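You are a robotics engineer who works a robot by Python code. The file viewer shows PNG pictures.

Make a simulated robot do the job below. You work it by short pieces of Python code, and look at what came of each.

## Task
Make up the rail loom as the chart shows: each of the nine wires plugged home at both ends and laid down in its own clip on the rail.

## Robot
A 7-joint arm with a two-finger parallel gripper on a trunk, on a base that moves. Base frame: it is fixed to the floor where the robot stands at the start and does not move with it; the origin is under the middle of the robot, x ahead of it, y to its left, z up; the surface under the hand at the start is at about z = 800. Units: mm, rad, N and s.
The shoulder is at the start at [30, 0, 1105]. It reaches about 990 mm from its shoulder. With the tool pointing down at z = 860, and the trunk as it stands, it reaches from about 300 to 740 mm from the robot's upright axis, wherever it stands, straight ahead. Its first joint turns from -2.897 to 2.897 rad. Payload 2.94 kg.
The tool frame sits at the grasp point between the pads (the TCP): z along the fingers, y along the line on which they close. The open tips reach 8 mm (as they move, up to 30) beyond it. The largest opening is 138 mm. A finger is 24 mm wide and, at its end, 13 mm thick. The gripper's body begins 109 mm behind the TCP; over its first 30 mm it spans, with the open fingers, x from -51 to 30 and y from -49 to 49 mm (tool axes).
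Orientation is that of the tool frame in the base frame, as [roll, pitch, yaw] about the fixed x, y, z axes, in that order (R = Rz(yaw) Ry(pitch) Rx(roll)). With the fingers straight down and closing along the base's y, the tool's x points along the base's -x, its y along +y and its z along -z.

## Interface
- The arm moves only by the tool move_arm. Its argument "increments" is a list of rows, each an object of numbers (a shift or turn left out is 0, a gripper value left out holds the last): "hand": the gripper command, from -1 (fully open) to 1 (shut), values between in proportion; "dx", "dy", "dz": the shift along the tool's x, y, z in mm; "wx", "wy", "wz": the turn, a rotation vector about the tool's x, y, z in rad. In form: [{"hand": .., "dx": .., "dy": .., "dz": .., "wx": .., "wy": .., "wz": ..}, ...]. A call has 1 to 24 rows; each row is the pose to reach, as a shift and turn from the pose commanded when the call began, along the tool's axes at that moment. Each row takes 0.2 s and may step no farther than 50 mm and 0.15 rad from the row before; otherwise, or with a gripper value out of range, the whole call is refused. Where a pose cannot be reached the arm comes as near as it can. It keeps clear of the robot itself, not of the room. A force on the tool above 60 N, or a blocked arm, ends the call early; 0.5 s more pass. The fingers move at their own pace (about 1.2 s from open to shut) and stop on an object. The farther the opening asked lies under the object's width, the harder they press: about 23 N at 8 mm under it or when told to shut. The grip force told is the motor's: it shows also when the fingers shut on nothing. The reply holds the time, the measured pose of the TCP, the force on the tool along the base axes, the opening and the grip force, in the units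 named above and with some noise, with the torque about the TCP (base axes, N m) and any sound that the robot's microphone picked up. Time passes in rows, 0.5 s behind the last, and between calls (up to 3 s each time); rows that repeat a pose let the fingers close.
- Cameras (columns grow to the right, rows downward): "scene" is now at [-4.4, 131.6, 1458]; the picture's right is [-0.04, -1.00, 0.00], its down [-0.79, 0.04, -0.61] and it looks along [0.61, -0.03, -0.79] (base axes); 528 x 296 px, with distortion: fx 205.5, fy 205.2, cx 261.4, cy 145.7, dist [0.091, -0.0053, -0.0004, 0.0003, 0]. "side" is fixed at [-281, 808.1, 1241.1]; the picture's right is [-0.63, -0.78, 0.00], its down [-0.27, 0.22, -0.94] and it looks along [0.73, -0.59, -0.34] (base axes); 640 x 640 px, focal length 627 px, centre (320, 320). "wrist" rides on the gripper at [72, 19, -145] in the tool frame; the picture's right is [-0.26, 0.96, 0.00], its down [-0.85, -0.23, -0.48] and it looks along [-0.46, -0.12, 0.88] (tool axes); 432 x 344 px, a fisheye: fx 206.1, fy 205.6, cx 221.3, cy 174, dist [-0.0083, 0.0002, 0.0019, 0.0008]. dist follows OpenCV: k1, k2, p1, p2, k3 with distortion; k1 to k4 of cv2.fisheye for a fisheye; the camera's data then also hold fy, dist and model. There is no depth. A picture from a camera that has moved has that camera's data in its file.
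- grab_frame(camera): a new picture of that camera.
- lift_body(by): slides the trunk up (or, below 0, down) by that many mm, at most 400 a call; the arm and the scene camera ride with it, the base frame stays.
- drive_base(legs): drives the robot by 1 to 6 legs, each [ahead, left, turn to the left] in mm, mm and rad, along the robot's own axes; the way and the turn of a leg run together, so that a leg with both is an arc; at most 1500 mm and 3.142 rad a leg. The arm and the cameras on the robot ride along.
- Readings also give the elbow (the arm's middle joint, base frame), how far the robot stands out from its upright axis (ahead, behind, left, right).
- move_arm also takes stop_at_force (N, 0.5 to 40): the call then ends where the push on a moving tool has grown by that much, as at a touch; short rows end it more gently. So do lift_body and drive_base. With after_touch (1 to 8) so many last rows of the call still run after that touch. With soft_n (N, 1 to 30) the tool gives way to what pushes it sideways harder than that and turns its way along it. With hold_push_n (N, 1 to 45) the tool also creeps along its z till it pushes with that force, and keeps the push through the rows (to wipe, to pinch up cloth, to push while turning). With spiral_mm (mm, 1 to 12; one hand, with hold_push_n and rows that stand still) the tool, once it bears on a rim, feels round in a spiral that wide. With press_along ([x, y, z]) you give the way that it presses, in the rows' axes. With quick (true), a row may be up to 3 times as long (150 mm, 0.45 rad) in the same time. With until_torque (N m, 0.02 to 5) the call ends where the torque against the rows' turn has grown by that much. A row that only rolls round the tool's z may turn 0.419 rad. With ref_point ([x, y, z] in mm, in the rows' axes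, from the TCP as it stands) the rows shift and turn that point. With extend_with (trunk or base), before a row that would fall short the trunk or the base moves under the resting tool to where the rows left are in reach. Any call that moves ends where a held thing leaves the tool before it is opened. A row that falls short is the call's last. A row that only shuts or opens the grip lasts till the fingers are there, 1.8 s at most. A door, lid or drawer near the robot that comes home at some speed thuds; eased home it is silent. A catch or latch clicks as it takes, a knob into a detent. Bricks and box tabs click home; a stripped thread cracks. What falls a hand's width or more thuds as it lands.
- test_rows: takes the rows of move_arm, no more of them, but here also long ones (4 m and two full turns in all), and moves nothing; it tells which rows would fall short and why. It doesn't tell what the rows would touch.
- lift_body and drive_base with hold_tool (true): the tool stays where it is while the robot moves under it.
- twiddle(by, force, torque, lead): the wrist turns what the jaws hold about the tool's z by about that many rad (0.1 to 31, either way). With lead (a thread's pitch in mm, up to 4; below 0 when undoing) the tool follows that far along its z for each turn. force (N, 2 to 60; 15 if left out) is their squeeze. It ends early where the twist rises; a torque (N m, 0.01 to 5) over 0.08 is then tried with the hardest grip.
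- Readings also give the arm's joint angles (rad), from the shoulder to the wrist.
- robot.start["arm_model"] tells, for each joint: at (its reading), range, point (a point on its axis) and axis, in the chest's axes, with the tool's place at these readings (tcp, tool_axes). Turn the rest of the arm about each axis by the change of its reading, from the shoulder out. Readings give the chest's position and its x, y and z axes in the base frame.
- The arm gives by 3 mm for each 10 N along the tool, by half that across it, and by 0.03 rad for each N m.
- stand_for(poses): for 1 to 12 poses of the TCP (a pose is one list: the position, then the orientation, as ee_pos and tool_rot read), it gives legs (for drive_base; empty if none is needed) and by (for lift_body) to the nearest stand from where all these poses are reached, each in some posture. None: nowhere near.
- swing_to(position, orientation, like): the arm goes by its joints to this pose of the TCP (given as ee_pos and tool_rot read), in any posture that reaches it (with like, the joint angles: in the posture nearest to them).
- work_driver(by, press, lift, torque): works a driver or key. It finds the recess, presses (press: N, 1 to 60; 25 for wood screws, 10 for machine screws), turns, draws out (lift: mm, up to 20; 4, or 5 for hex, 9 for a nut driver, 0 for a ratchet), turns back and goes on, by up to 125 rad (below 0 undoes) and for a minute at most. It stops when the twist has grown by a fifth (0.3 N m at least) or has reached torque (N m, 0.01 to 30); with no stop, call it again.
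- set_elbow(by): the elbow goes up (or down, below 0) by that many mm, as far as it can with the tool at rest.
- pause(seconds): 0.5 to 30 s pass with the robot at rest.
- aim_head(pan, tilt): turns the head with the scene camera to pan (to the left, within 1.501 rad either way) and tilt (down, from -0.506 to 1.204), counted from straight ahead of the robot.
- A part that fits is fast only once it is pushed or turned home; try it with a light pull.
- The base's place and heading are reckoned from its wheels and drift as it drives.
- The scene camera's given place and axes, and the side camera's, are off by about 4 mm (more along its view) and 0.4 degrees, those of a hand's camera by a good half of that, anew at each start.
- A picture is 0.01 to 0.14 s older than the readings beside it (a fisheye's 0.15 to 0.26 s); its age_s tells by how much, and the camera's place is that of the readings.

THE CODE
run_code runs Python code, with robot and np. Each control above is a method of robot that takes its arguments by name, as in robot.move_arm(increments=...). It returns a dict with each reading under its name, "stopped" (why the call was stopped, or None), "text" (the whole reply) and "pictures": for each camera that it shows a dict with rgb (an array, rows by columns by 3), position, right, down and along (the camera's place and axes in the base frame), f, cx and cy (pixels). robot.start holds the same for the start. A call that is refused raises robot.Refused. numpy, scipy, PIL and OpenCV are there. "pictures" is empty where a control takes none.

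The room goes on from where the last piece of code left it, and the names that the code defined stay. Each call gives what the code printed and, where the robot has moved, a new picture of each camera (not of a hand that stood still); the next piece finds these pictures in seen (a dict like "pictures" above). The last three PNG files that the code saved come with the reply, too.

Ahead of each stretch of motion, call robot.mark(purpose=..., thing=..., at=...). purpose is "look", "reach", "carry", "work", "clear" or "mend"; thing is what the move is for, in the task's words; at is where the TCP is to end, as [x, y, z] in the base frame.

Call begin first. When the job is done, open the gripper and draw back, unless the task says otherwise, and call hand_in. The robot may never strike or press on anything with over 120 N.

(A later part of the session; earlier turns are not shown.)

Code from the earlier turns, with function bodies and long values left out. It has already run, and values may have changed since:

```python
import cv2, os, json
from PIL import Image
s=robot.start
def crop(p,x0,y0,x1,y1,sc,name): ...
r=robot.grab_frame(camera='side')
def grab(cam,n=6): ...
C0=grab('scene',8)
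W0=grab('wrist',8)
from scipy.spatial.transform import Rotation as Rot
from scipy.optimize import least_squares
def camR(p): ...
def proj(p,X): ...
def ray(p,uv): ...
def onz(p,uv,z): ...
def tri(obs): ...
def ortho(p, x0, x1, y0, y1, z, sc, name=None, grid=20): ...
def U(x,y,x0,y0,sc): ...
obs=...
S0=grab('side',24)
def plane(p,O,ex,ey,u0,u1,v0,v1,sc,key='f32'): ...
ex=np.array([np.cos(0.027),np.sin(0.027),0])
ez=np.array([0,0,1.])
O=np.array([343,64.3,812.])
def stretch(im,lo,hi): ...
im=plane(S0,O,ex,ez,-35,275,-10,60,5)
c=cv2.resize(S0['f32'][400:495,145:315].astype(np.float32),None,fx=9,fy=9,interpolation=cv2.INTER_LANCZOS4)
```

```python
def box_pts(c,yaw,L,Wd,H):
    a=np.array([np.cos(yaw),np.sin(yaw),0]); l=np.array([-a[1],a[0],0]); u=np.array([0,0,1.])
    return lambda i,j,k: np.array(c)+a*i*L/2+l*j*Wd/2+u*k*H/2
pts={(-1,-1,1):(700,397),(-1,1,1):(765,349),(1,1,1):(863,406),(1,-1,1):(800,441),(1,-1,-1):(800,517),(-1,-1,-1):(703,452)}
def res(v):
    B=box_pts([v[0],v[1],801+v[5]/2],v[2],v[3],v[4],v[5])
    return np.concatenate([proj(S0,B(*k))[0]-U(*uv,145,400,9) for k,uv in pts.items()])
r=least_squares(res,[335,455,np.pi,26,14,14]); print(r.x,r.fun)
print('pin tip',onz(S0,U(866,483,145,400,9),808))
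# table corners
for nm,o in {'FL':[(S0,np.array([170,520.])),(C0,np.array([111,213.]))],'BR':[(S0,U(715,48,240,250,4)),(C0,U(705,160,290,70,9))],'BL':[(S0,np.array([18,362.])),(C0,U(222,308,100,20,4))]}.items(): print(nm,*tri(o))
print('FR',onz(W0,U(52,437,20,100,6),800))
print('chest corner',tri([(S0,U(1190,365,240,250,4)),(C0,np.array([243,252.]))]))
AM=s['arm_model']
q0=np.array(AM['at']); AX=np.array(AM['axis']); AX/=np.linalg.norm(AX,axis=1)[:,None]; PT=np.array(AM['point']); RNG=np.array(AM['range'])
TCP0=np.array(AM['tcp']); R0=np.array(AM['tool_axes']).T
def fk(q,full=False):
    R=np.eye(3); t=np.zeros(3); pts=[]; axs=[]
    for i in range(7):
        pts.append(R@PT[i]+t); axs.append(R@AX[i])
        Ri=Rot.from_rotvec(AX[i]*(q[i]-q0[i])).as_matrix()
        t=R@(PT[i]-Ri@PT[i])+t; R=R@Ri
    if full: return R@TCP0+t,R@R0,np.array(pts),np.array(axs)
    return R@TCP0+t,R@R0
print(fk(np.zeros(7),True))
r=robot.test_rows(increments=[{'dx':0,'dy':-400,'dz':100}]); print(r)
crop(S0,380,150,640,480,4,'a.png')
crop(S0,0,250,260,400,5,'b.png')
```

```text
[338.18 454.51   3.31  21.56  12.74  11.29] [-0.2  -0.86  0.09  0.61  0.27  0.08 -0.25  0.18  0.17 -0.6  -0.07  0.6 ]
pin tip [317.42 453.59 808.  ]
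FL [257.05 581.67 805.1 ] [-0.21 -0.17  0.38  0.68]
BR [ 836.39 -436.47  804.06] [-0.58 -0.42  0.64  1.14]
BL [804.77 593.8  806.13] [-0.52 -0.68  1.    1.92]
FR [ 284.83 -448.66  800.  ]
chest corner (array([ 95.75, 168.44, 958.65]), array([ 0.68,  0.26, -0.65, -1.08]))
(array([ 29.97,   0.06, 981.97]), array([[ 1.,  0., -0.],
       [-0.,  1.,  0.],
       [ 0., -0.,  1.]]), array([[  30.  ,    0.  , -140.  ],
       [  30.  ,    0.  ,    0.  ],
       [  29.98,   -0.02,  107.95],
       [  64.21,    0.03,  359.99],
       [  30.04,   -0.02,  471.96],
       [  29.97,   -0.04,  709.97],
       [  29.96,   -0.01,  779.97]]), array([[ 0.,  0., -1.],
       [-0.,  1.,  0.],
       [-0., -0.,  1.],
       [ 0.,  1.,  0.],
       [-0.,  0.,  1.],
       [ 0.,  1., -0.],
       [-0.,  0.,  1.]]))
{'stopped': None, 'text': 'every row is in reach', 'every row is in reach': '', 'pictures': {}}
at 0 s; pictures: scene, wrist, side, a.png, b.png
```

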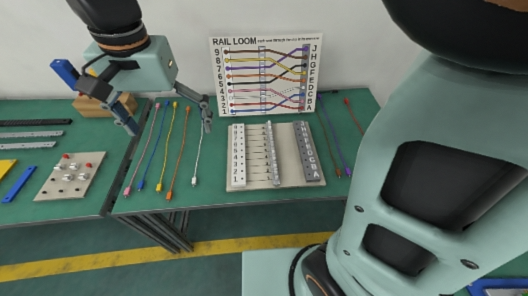

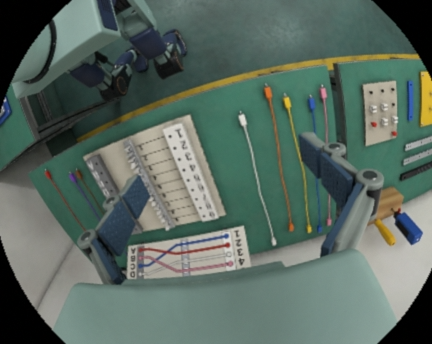

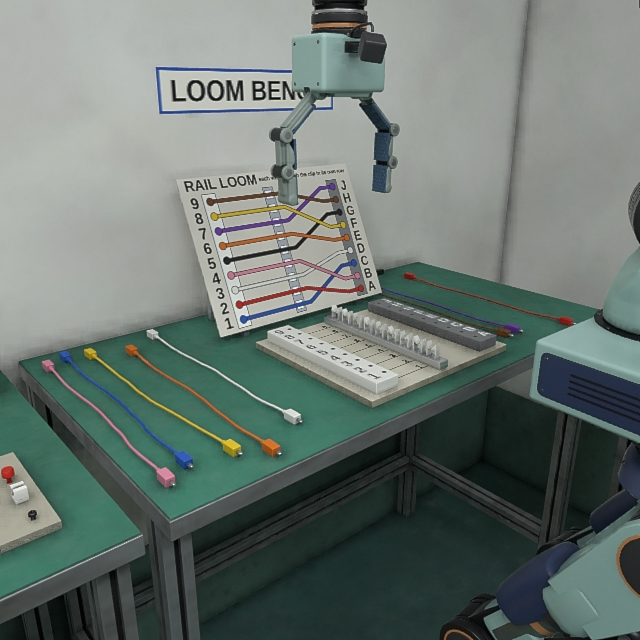

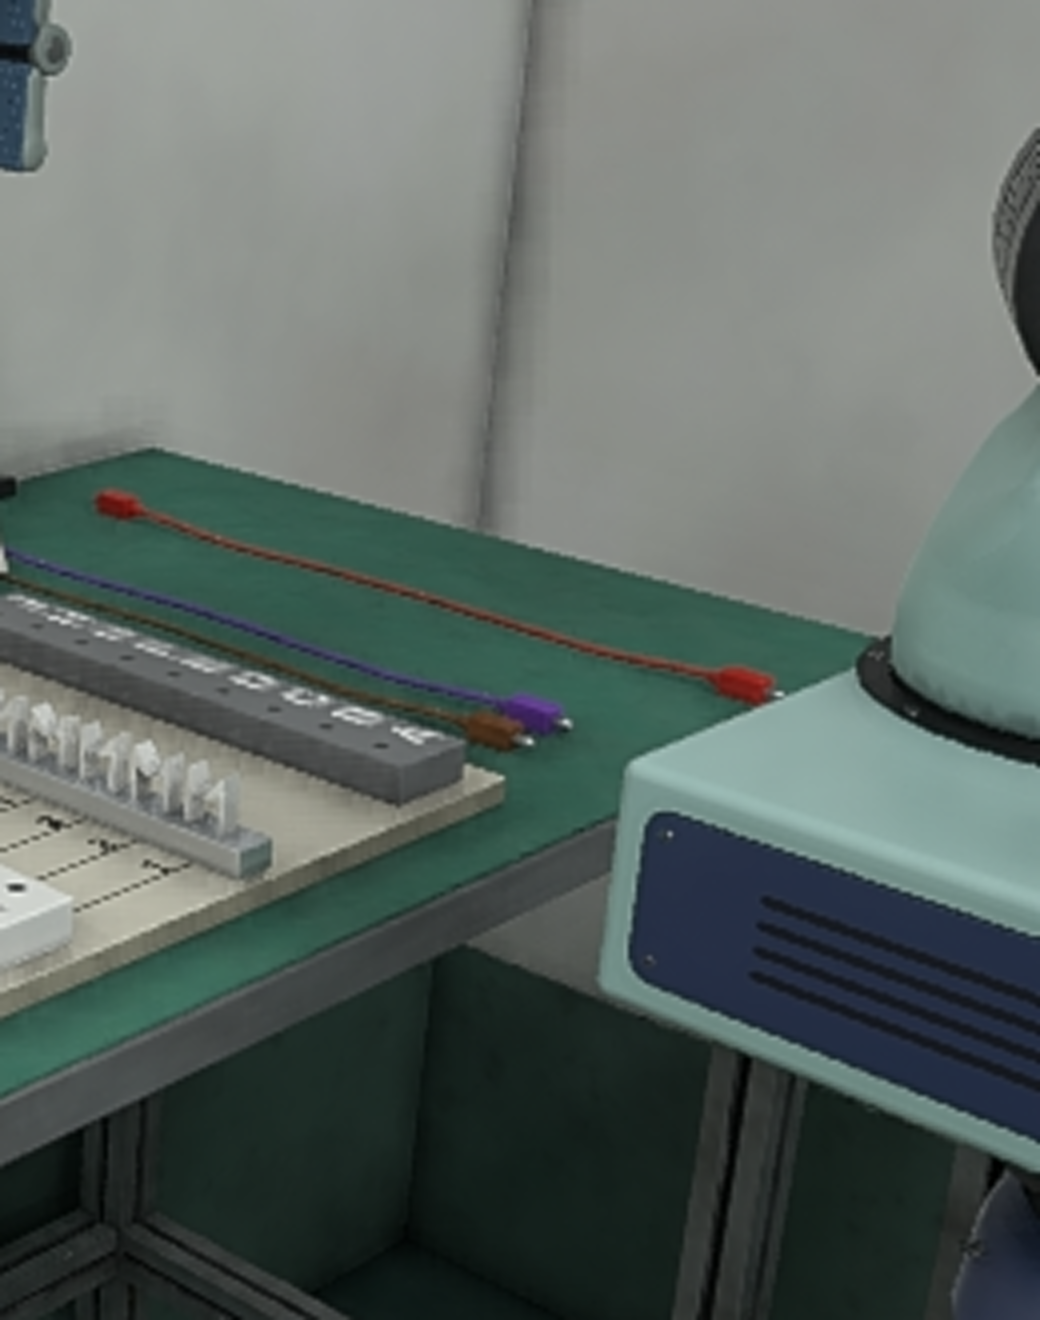

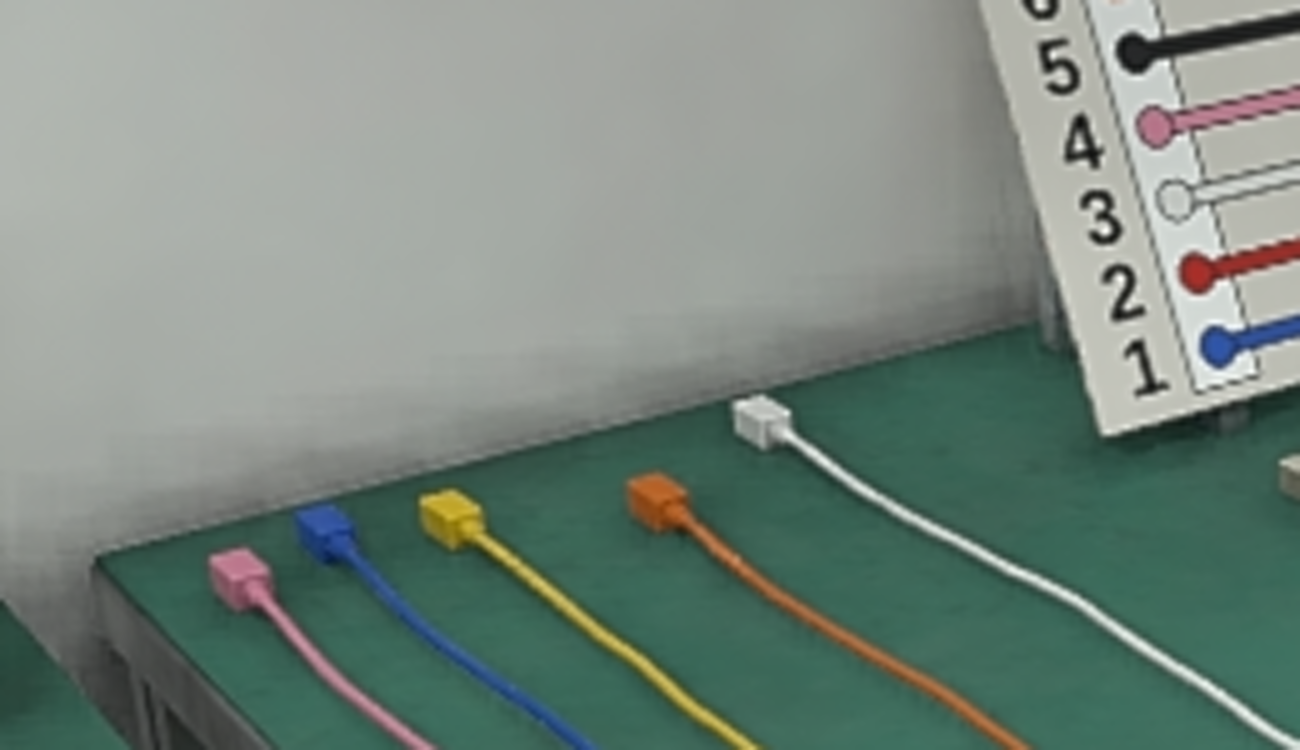

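```python
from scipy.interpolate import CubicSpline, PchipInterpolator
from scipy.spatial.transform import Slerp, RotationSpline
D=np.deg2rad
ST={k:v for k,v in s.items() if k not in('pictures','arm_model')}
LOG=[]
def curpose(): return np.array(ST['ee_pos'],float), Rot.from_euler('xyz',ST['tool_rot']).as_matrix()
def TR(az,tilt):
    # az: horizontal direction (deg) of the camera side (tool +x); tilt>0: fingers point toward az (pick), tilt<0: hand leans toward az (insert)
    h=np.array([np.cos(D(az)),np.sin(D(az)),0]); t=D(tilt)
    z=h*np.sin(t)+np.array([0,0,-np.cos(t)]); x=h*np.cos(t)+np.array([0,0,np.sin(t)])
    return np.stack([x,np.cross(z,x),z],1)
def hcmd(w): return float(np.clip(1-w/69.,-1,1))
def torows(poses,base=None):
    p0,Rc=base or curpose(); rows=[]
    for p,R,h in poses:
        d=Rc.T@(np.array(p)-p0); w=Rot.from_matrix(Rc.T@R).as_rotvec()
        row=dict(dx=float(d[0]),dy=float(d[1]),dz=float(d[2]),wx=float(w[0]),wy=float(w[1]),wz=float(w[2]))
        if h is not None: row['hand']=float(h)
        rows.append(row)
    return rows
def path(wps,step=42,rstep=0.125,ease=True,off=0,n=None):
    # wps: [(pos,R)], smooth curve from the present pose; pos is of the point 'off' mm beyond the TCP
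    p0,Rc=curpose(); Ps=[p0+off*Rc[:,2]]+[np.array(w[0],float) for w in wps]; Rs=Rot.from_matrix([Rc]+[w[1] for w in wps])
    t=[0]
    for i in range(len(Ps)-1): t.append(t[-1]+max(np.linalg.norm(Ps[i+1]-Ps[i])/step,(Rs[i].inv()*Rs[i+1]).magnitude()/rstep,1e-3))
    t=np.array(t); tt=np.linspace(0,t[-1],600)
    Pp=PchipInterpolator(t,np.array(Ps))(tt); Rr=Slerp(t,Rs)(tt); M=Rr.as_matrix(); Pp=Pp-off*M[:,:,2]
    ds=np.maximum(np.linalg.norm(np.diff(Pp,axis=0),axis=1)/step,(Rr[:-1].inv()*Rr[1:]).magnitude()/rstep)
    S=np.concatenate([[0],np.cumsum(ds+1e-9)]); N=n or max(1,int(np.ceil(S[-1]+(1 if ease and S[-1]>1.5 else 0))))
    w=np.ones(N)
    if ease and N>2: w[0]=w[-1]=0.5
    u=np.cumsum(w)/w.sum()*S[-1]; idx=np.clip(np.searchsorted(S,u-1e-9),0,599); idx[-1]=599
    return [(Pp[i],M[i]) for i in idx]
def upd(r,show=True):
    global LAST
    LAST=r
    for k,v in r.items():
        if k not in('pictures',): ST[k]=v
    LOG.append({k:v for k,v in r.items() if k!='pictures'})
    if show:
        extra={k:v for k,v in r.items() if k not in('pictures','text','clock','ee_pos','tool_rot','ft_force','wrist_torque','width','finger_force','joint angles','elbow','trunk travel left (down, up)','robot x, y, heading','stands out','chest position','chest axes','head pan, tilt','stopped')}
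        print('t',r.get('clock'),'pos',r.get('ee_pos'),'rot',r.get('tool_rot'),'F',r.get('ft_force'),'T',r.get('wrist_torque'),'w',r.get('width'),'ff',r.get('finger_force'),'q',r.get('joint angles'),'stop',r['stopped'],extra)
    return r
def run(poses,hand=None,test=False,**kw):
    # poses: [(p,R)] or [(p,R,h)]
    poses=[(q[0],q[1],q[2] if len(q)>2 else hand) for q in poses]
    if test: 
        k=max(1,int(np.ceil(len(poses)/24))); sub=poses[::-1][::k][::-1]
        return robot.test_rows(increments=torows(sub))['text']
    nch=int(np.ceil(len(poses)/24)); sz=int(np.ceil(len(poses)/nch)); base=None
    for i in range(0,len(poses),sz):
        ch=poses[i:i+sz]
        r=upd(robot.move_arm(increments=torows(ch,base),**kw))
        if r['stopped']: break
        base=(np.array(ch[-1][0]),ch[-1][1])
    return r
def mark(purpose,thing,at): robot.mark(purpose=purpose,thing=thing,at=[float(v) for v in at])
ps=[robot.grab_frame(camera='wrist')['pictures']['wrist'] for i in range(4)]
for p in ps: print(p['position'],np.round(p['along']*1000,1))
R=TR(180,45); tgt=np.array([364,-162,806])-R[:,2]*22+np.array([10,0,55])
pp=path([(tgt,R)]); print(len(pp),tgt,run(pp,test=True))
```

```text
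[ 236.4  322.6 1271.2] [ 458.2 -123.9 -880.1]
[ 236.4  322.6 1271.2] [ 458.2 -123.9 -880.1]
[ 236.4  322.6 1271.2] [ 458.2 -123.9 -880.1]
[ 236.4  322.6 1271.2] [ 458.2 -123.9 -880.1]
14 [ 389.56 -162.    876.56] every row is in reach
at 0 s; pictures: scene, wrist, side
```

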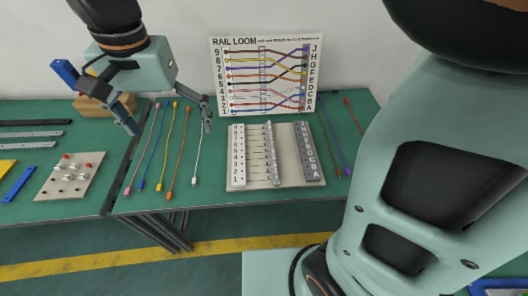

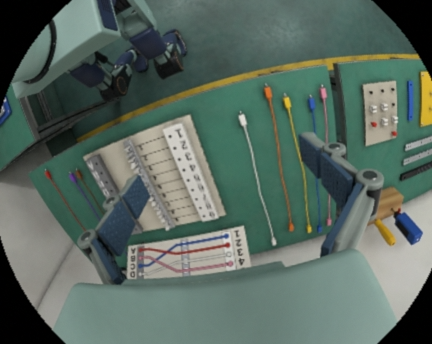

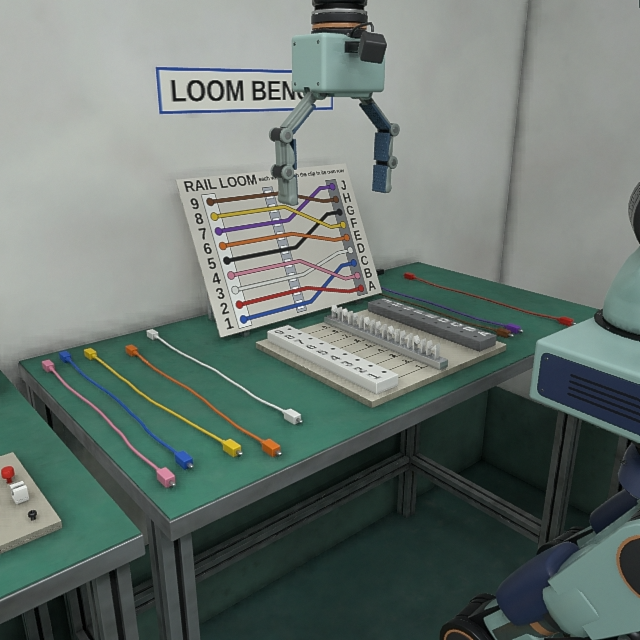

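```python
mark('reach','brown wire, near plug',[380,-162,822])
run(path([([385,125,945],TR(180,20))]),hand=hcmd(22))
def snap(n=6,cams=('wrist','side','scene')):
    out={c:grab(c,n) for c in cams}; out['pose']=curpose(); out['width']=ST['width']; out['F']=ST['ft_force']; SN.append(out); return out
SN=[]
A1=snap()
crop(A1['wrist'],0,0,432,344,3,'a.png')
crop(A1['side'],250,170,510,420,5,'b.png')
```

```text
t 2.1 pos [386.4, 124.6, 946.4] rot [-3.142, -0.35, -3.141] F [0.3, 0.0, 1.0] T [-0.01, 0.03, 0.02] w 22.2 ff 0.1 q [-0.171, 0.449, 0.127, 1.873, 0.047, 1.159, 0.267] stop None {"joints allow a turn about the tool's z of": [3.665, -4.363]}
at 2 s; pictures: scene, wrist, side, a.png, b.png
```

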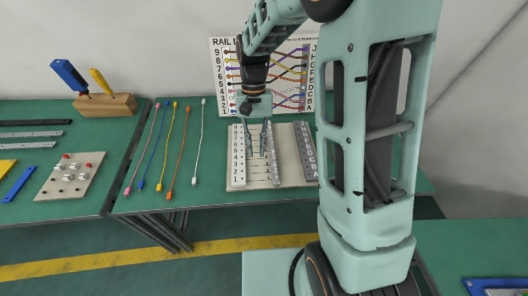

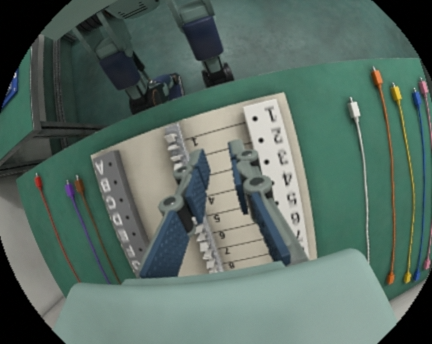

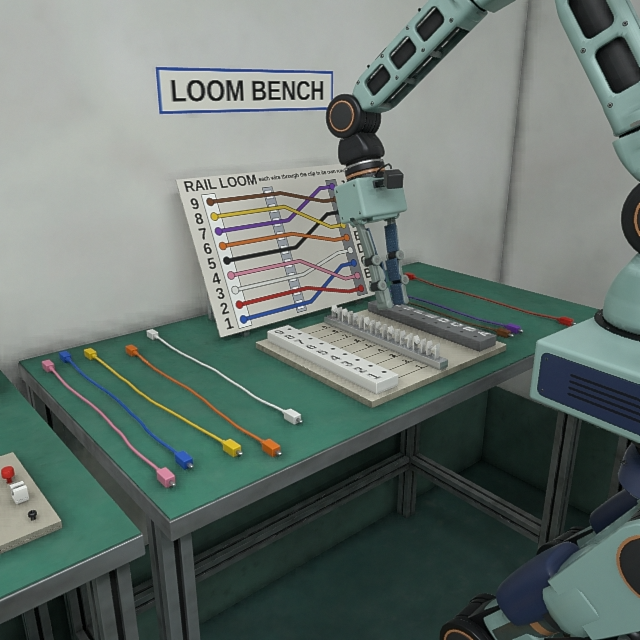

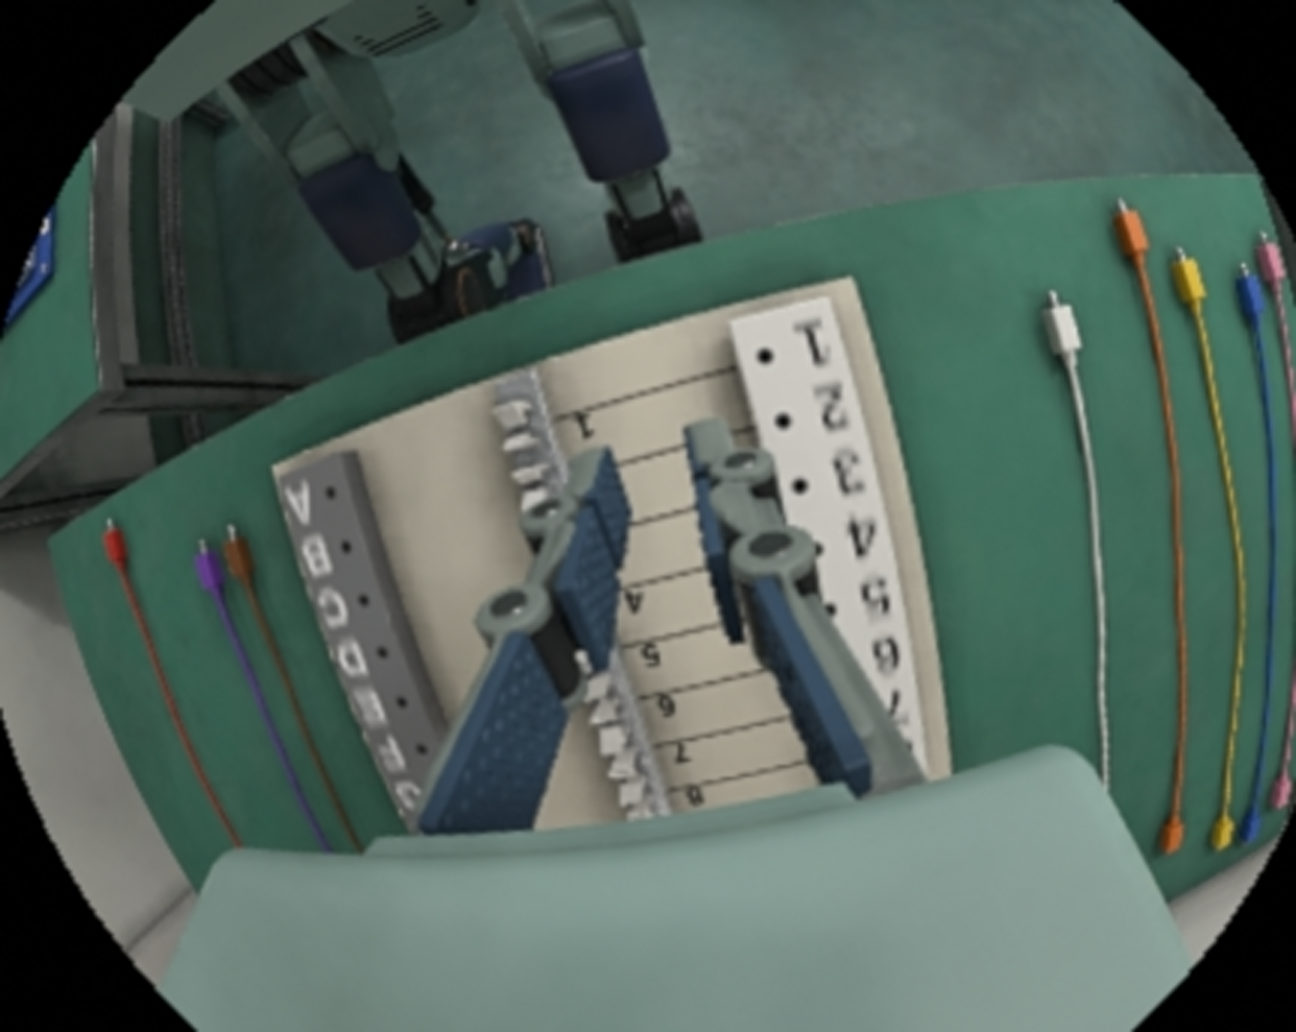

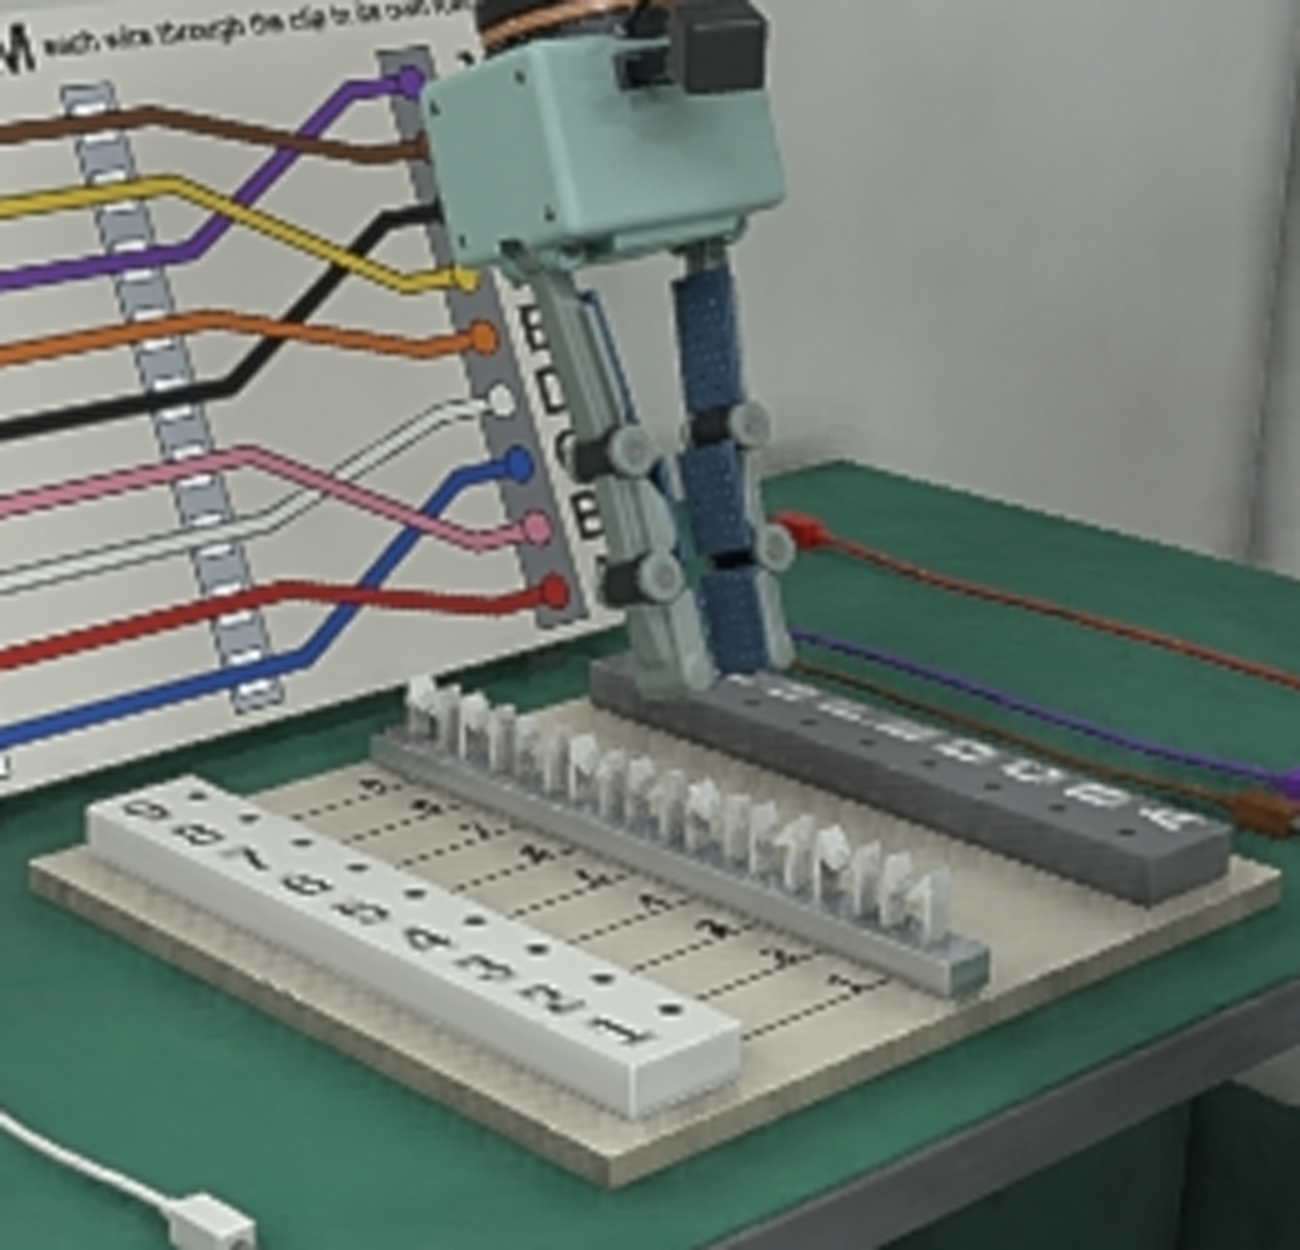

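```python
def totool(sn,X): p,R=sn['pose']; return (np.array(X)-p)@R
def fromtool(sn,X): p,R=sn['pose']; return p+np.array(X)@R.T
def onplane_tool(sn,cam,uv,ax,val):
    p,R=sn['pose']; c=totool(sn,sn[cam]['position']); d=ray(sn[cam],uv)[0]@R
    return c+d*(val-c[ax])/d[ax]
print('cam in tool',totool(A1,A1['wrist']['position']), (camR(A1['wrist'])@A1['pose'][1]).round(4).tolist())
print('start',(W0['position']-np.array(s['ee_pos']))@Rot.from_euler('xyz',s['tool_rot']).as_matrix())
print(onplane_tool(A1,'wrist',U(607,449,0,0,3),0,12),onplane_tool(A1,'wrist',U(632,512,0,0,3),0,-12),onplane_tool(A1,'wrist',U(684,428,0,0,3),0,12))
X,e=tri([(A1['wrist'],U(607,449,0,0,3)),(A1['side'],U(768,668,250,170,5))]); print(totool(A1,X),e)
X,e=tri([(A1['wrist'],U(632,512,0,0,3)),(A1['side'],U(716,676,250,170,5))]); print(totool(A1,X),e)
crop(A1['wrist'],150,110,290,240,9,'a.png')
crop(A1['side'],360,240,420,320,14,'b.png')
R=TR(180,45)
run(path([([392,-30,925],TR(180,35)),([390,-162,880],R)]),hand=hcmd(22))
A2=snap()
crop(A2['wrist'],0,0,432,344,3,'c.png')
```

```text
cam in tool [  71.29   20.67 -145.47] [[-0.2614, 0.9652, 0.0004], [-0.8481, -0.2295, -0.4776], [-0.4609, -0.1252, 0.8786]]
start [  71.79   20.04 -146.21]
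[ 12.   -12.83  20.89] [-12.   -12.6   25.62] [12.   10.22 21.99]
[  8.91 -13.86  28.21] [ 0.62  0.35  1.23 -0.12]
[-14.04 -12.72  28.65] [ 0.65  0.39  1.26 -0.01]
t 4.4 pos [388.9, -160.5, 878.1] rot [3.141, -0.787, 3.141] F [0.3, -0.5, 0.5] T [-0.02, -0.02, 0.04] w 22.2 ff 0.1 q [0.237, 0.913, -0.07, 1.457, -0.157, 1.532, -0.234] stop None {"joints allow a turn about the tool's z of": [4.189, -3.491]}
at 4 s; pictures: scene, wrist, side, a.png, b.png, c.png
```

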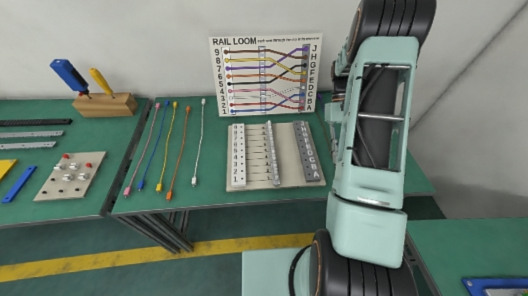

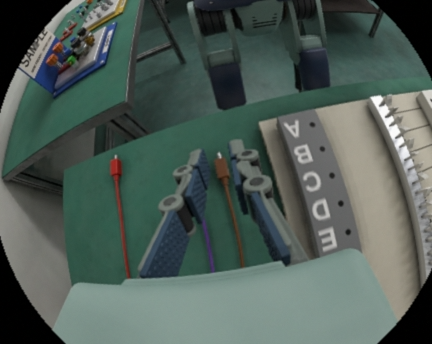

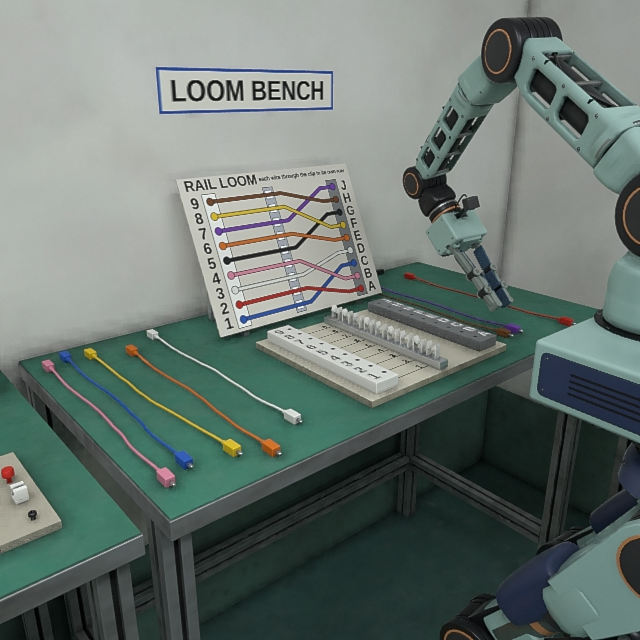

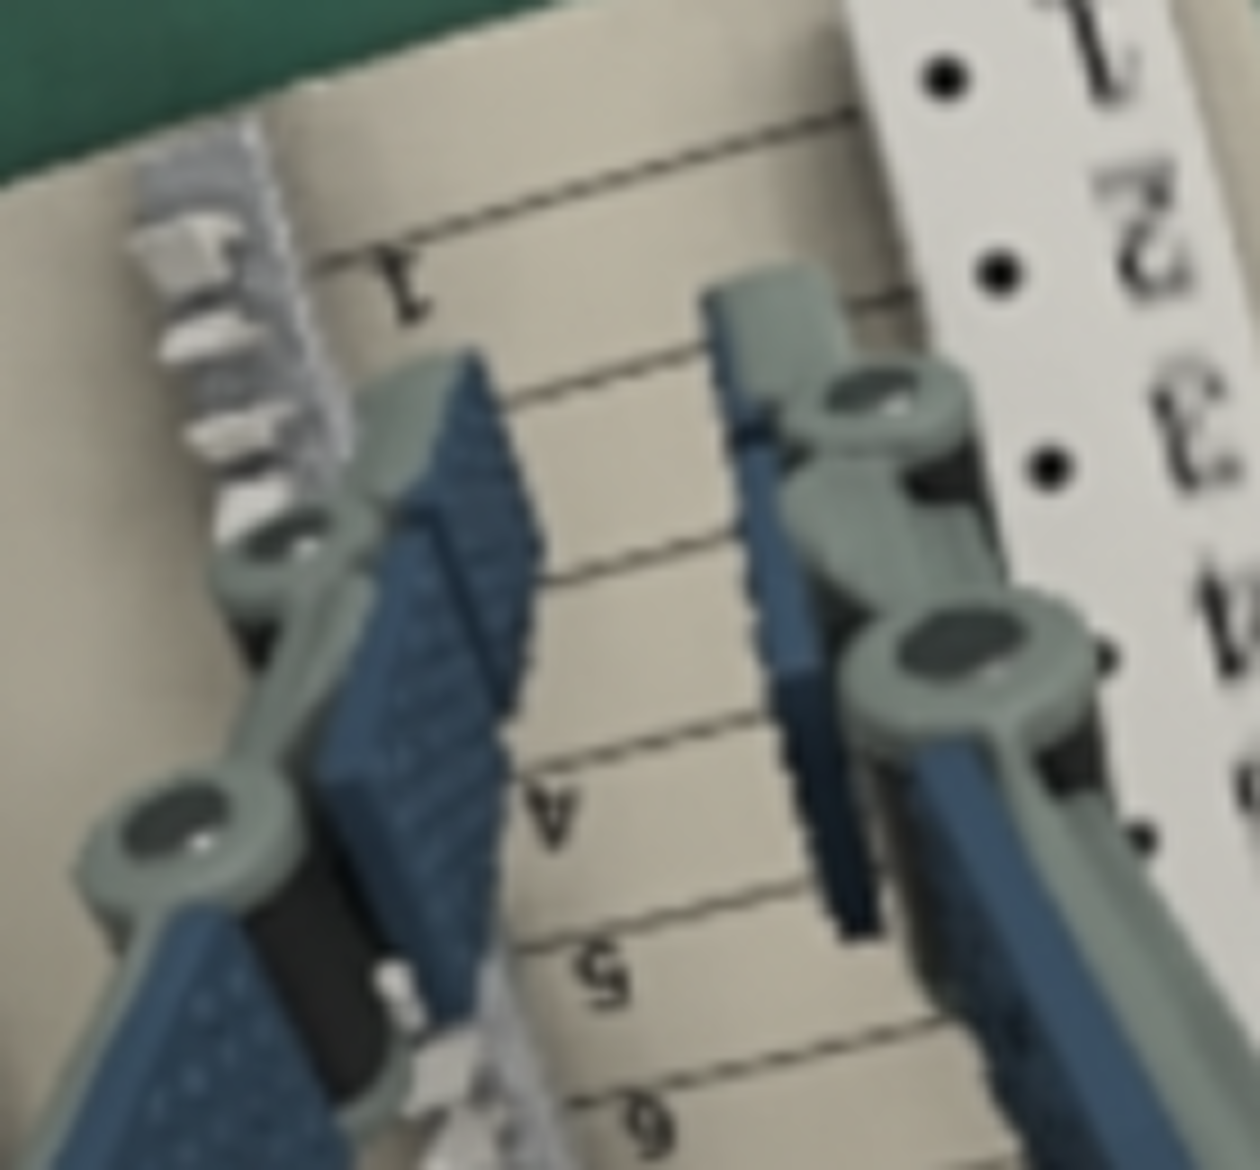

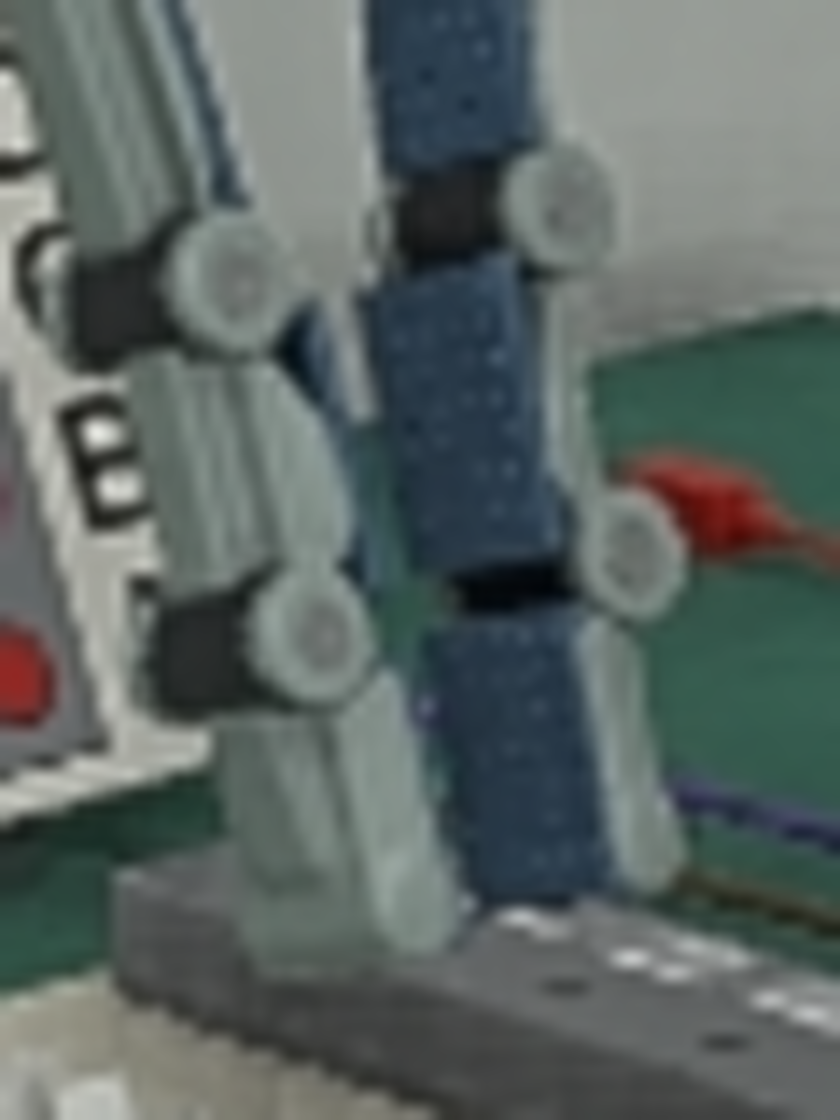

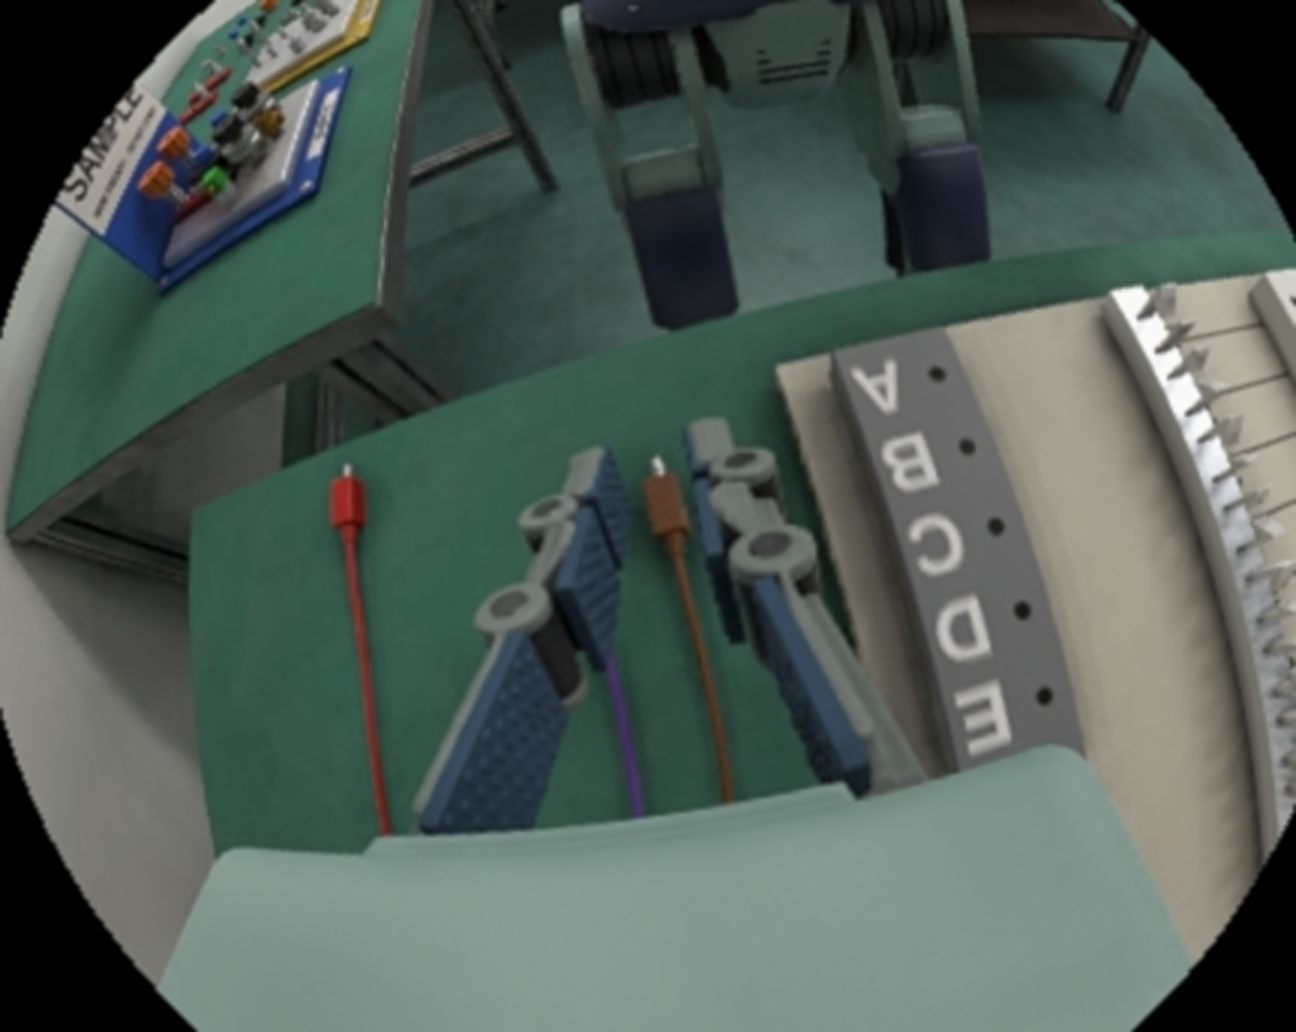

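```python
A0={'wrist':W0,'side':S0,'scene':C0,'pose':(np.array(s['ee_pos']),Rot.from_euler('xyz',s['tool_rot']).as_matrix())}
for a in (A0,A1,A2): print(totool(a,a['wrist']['position']), Rot.from_matrix(camR(a['wrist'])@a['pose'][1]).as_rotvec()*1000)
BP=np.array([339.7,178.7,834.5,0.027,229.0,30.0])  # socket 1 x,y,z, yaw, strip distance, pitch
NAMES=list('123456789')+list('ABCDEFGHJ')
def bframe(u,v,dz=0,B=None):
    B=BP if B is None else B
    c,s_=np.cos(B[3]),np.sin(B[3]); return np.array([B[0]+c*u-s_*v,B[1]+s_*u+c*v,B[2]+dz])
def sock(n,B=None):
    B=BP if B is None else B
    i=NAMES.index(str(n)); return bframe((i%9)*B[5],-(i//9)*B[4],0,B)
def blob(p,uv,rs=4,rad=3.0):
    g=p['f32'].mean(2); x,y=int(round(uv[0])),int(round(uv[1]))
    m=int(rs+rad+4)
    if x<m or y<m or x>=g.shape[1]-m or y>=g.shape[0]-m: return None,0
    w=g[y-m:y+m+1,x-m:x+m+1].astype(np.float32)
    dog=cv2.GaussianBlur(w,(0,0),rad)-cv2.GaussianBlur(w,(0,0),rad*0.35)
    yy,xx=np.mgrid[-m:m+1,-m:m+1]; dog[np.hypot(xx,yy)>rs]=-1e9
    j,i=np.unravel_index(dog.argmax(),dog.shape); c=np.array([i-m,j-m],float)
    for it in range(4):
        rr=np.hypot(xx-c[0],yy-c[1]); bg=np.median(w[(rr>rad)&(rr<rad+1.5)])
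        wt=np.clip(bg*0.95-w,0,None)*(rr<=rad)
        if wt.sum()<=0: return None,0
        c=np.array([(wt*xx).sum(),(wt*yy).sum()])/wt.sum()
    return c+[x,y],wt.max()/bg
OBS=[]
def addsock(p,cam,names,rs=4,rad=3.0,corr=None):
    pc=corr(p) if corr else p
    for n in names:
        uv0=proj(pc,sock(n))[0]; uv,c=blob(p,uv0,rs,rad)
        if uv is not None: OBS.append((cam,p,n,uv)); print(n,(uv-uv0).round(1),round(c,2),end='; ')
    print()
addsock(S0,'side',NAMES,3,2.6)
addsock(C0,'scene','123456789ABCDE',3,1.8)
addsock(W0,'wrist','123456789ABCD',3,2.2)
addsock(A1['wrist'],'wrist','123ABCDEF',4,3.2)
addsock(A2['wrist'],'wrist','ABCDE',5,4.2)
```

```text
[  71.79   20.04 -146.21] [  346.51   452.3  -1792.29]
[  71.29   20.67 -145.47] [  348.37   456.   -1792.34]
[  71.38   19.72 -145.81] [  344.72   453.71 -1793.09]
1 [-0.8  0.4] 0.62; 2 [-0.6  0.4] 0.64; 3 [-0.5  0.3] 0.62; 4 [-0.3  0.2] 0.6; 5 [-0.2  0.2] 0.59; 6 [-0.   0.2] 0.58; 7 [0.1 0.1] 0.58; 8 [0.2 0. ] 0.54; 9 [0.3 0.1] 0.56; A [-0.4  0.5] 0.42; B [-0.2  0.3] 0.36; C [0.  0.5] 0.31; D [0.1 0.2] 0.28; E [0.1 0.2] 0.32; F [0.3 0.2] 0.32; G [0.4 0.1] 0.29; H [ 0.4 -0. ] 0.26; J [0.5 0.4] 0.24; 
1 [-1.4 -0.4] 0.49; 2 [-1.4 -0.4] 0.38; 3 [-1.3 -0.4] 0.44; 4 [-1.3 -0.4] 0.43; 5 [-1.2 -0.5] 0.38; 6 [-1.2 -0.6] 0.34; 7 [-1.2 -0.5] 0.37; 8 [-1.3 -0.7] 0.34; 9 [3.3 1.3] 0.28; A [-0.9 -0.5] 0.4; B [-0.7 -0.5] 0.31; C [-0.7 -0.4] 0.35; D [-0.8 -0.5] 0.26; E [-0.7 -0.5] 0.28; 
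1 [-2.1  0.4] 0.56; 2 [-2.   0.4] 0.52; 3 [-2.1  0.3] 0.55; 4 [-2.1  0.1] 0.49; 5 [-2.1 -0. ] 0.5; 6 [-2.  -0.1] 0.41; 7 [-2.1 -0.2] 0.38; 8 [-2.1 -0.2] 0.36; 9 [-2.1 -0.2] 0.35; A [-1.3  0.1] 0.34; B [-1.4  0.1] 0.36; C [-1.4  0.1] 0.36; D [-1.6 -0.2] 0.31; 
1 [-4.4  4.3] 0.87; 2 [-4.5  4.2] 0.9; 3 [-4.6  4. ] 0.89; A [-2.6  3.1] 0.58; B [-2.8  2.9] 0.65; C [-2.8  2.6] 0.62; D [-2.9  2.3] 0.6; E [-3.  2.] 0.55; F [-3.2  1.6] 0.54; 
A [-6.3  2.9] 0.63; B [-6.7  3.1] 0.59; C [-7.   3.3] 0.65; D [-7.3  3.4] 0.71; E [-7.6  3.4] 0.74;
at 4 s; pictures: none, as the robot has not moved
```

```python
OBS=[o for o in OBS if not(o[0]=='scene' and o[2]=='9')]
CE={'wrist':np.zeros(6),'side':np.zeros(6),'scene':np.zeros(6)}
def cc(p,cam,E=None,ex=None):
    e=(E or CE)[cam]; R=camR(p); q=dict(p)
    if ex is not None: e=e+ex
    q['position']=p['position']+e[:3]@R
    R2=Rot.from_rotvec(e[3:]).as_matrix().T@R
    q['right'],q['down'],q['along']=R2; return q
FOBS=[]
def fing_pts(w,zt,hw): return {'L+':[hw,-w/2,zt],'L-':[-hw,-w/2,zt],'R+':[hw,w/2,zt]}
for a in (A1,A2):
    FOBS+= [(a,'wrist','L+',U(474,349,150,110,9)),(a,'wrist','L-',U(543,546,150,110,9)),(a,'wrist','R+',U(698,291,150,110,9))]
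FOBS+=[(A1,'side','L+',U(612,895,360,240,14)),(A1,'side','L-',U(472,912,360,240,14))]
def bundle(verbose=True):
    global BP,ZT
    pics=[]
    for o in OBS:
        if o[0]=='wrist' and not any(o[1] is p for p in pics): pics.append(o[1])
    def unpack(v): return v[:6],{'wrist':v[6:12],'side':v[12:18],'scene':v[18:24]},v[24],v[25],v[26:].reshape(-1,6)
    def f(v):
        B,E,zt,hw,ex=unpack(v); r=[]; cache={}
        for cam,p,n,uv in OBS:
            if id(p) not in cache:
                e=None
                if cam=='wrist': e=ex[[i for i,q in enumerate(pics) if q is p][0]]
                cache[id(p)]=cc(p,cam,E,e)
            r+=list((proj(cache[id(p)],sock(n,B))[0]-uv)/0.15)
        for a,cam,k,uv in FOBS:
            r+=list((proj(cc(a[cam],cam,E),fromtool(a,fing_pts(22.2,zt,hw)[k]))[0]-uv)/0.8)
        r+=list(E['wrist']/np.array([2,2,3,.004,.004,.004]))+list(E['side']/np.array([3,3,6,.006,.006,.006]))+list(E['scene']/np.array([3,3,6,.006,.006,.006]))
        r+=[(hw-11.5)/0.7,(B[5]-30)/0.05]+list((ex/np.array([.35,.35,.35,.0012,.0012,.0012])).ravel())
        return np.array(r)
    v0=np.concatenate([BP,CE['wrist'],CE['side'],CE['scene'],[28,12],np.zeros(6*len(pics))])
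    r=least_squares(f,v0,x_scale='jac'); B,E,zt,hw,ex=unpack(r.x); BP=B.copy(); CE.update({k:v.copy() for k,v in E.items()}); ZT=zt
    sd=np.sqrt(np.diag(np.linalg.inv(r.jac.T@r.jac)))
    if verbose:
        print('BP',B.round(4).tolist(),'sd',sd[:6]); print('tip',zt,hw,sd[24])
        for k,v in E.items(): print(k,v[:3],v[3:]*1000)
        print('rms',np.sqrt(np.mean(r.fun[:2*len(OBS)]**2))*0.15, 'fing',r.fun[2*len(OBS):2*len(OBS)+2*len(FOBS)]*0.8); print(ex*np.array([1,1,1,1000,1000,1000]))
bundle()
crop(A2['wrist'],195,140,250,200,18,'a.png')
crop(A2['wrist'],355,85,432,230,8,'b.png')
crop(A2['side'],480,300,540,350,18,'c.png')
```

```text
BP [341.9023, 175.0773, 832.269, 0.0226, 230.4434, 30.0169] sd [0.67 0.45 1.19 0.   0.29 0.04]
tip 27.545096519943275 11.55163040824011 1.4731790867982977
wrist [ 2.16 -1.65 -0.43] [-2.75  1.09  1.59]
side [ 0.6  -2.62 -2.14] [-2.42  1.22 -1.48]
scene [ 3.1  -0.29  5.38] [-2.48  7.13  2.57]
rms 0.062371391320671155 fing [-0.23 -0.4  -0.56 -0.4  -1.24 -0.12  1.1   0.    0.71 -0.    0.08  0.3  -0.26 -0.3  -0.25 -0.24]
[[-0.04  0.53  0.07 -2.78 -0.39  0.09]
 [ 0.06 -0.81 -0.08  3.01  0.31 -0.55]
 [ 0.09  0.36 -0.01 -0.75  0.24  0.61]]
at 4 s; pictures: a.png, b.png, c.png
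```

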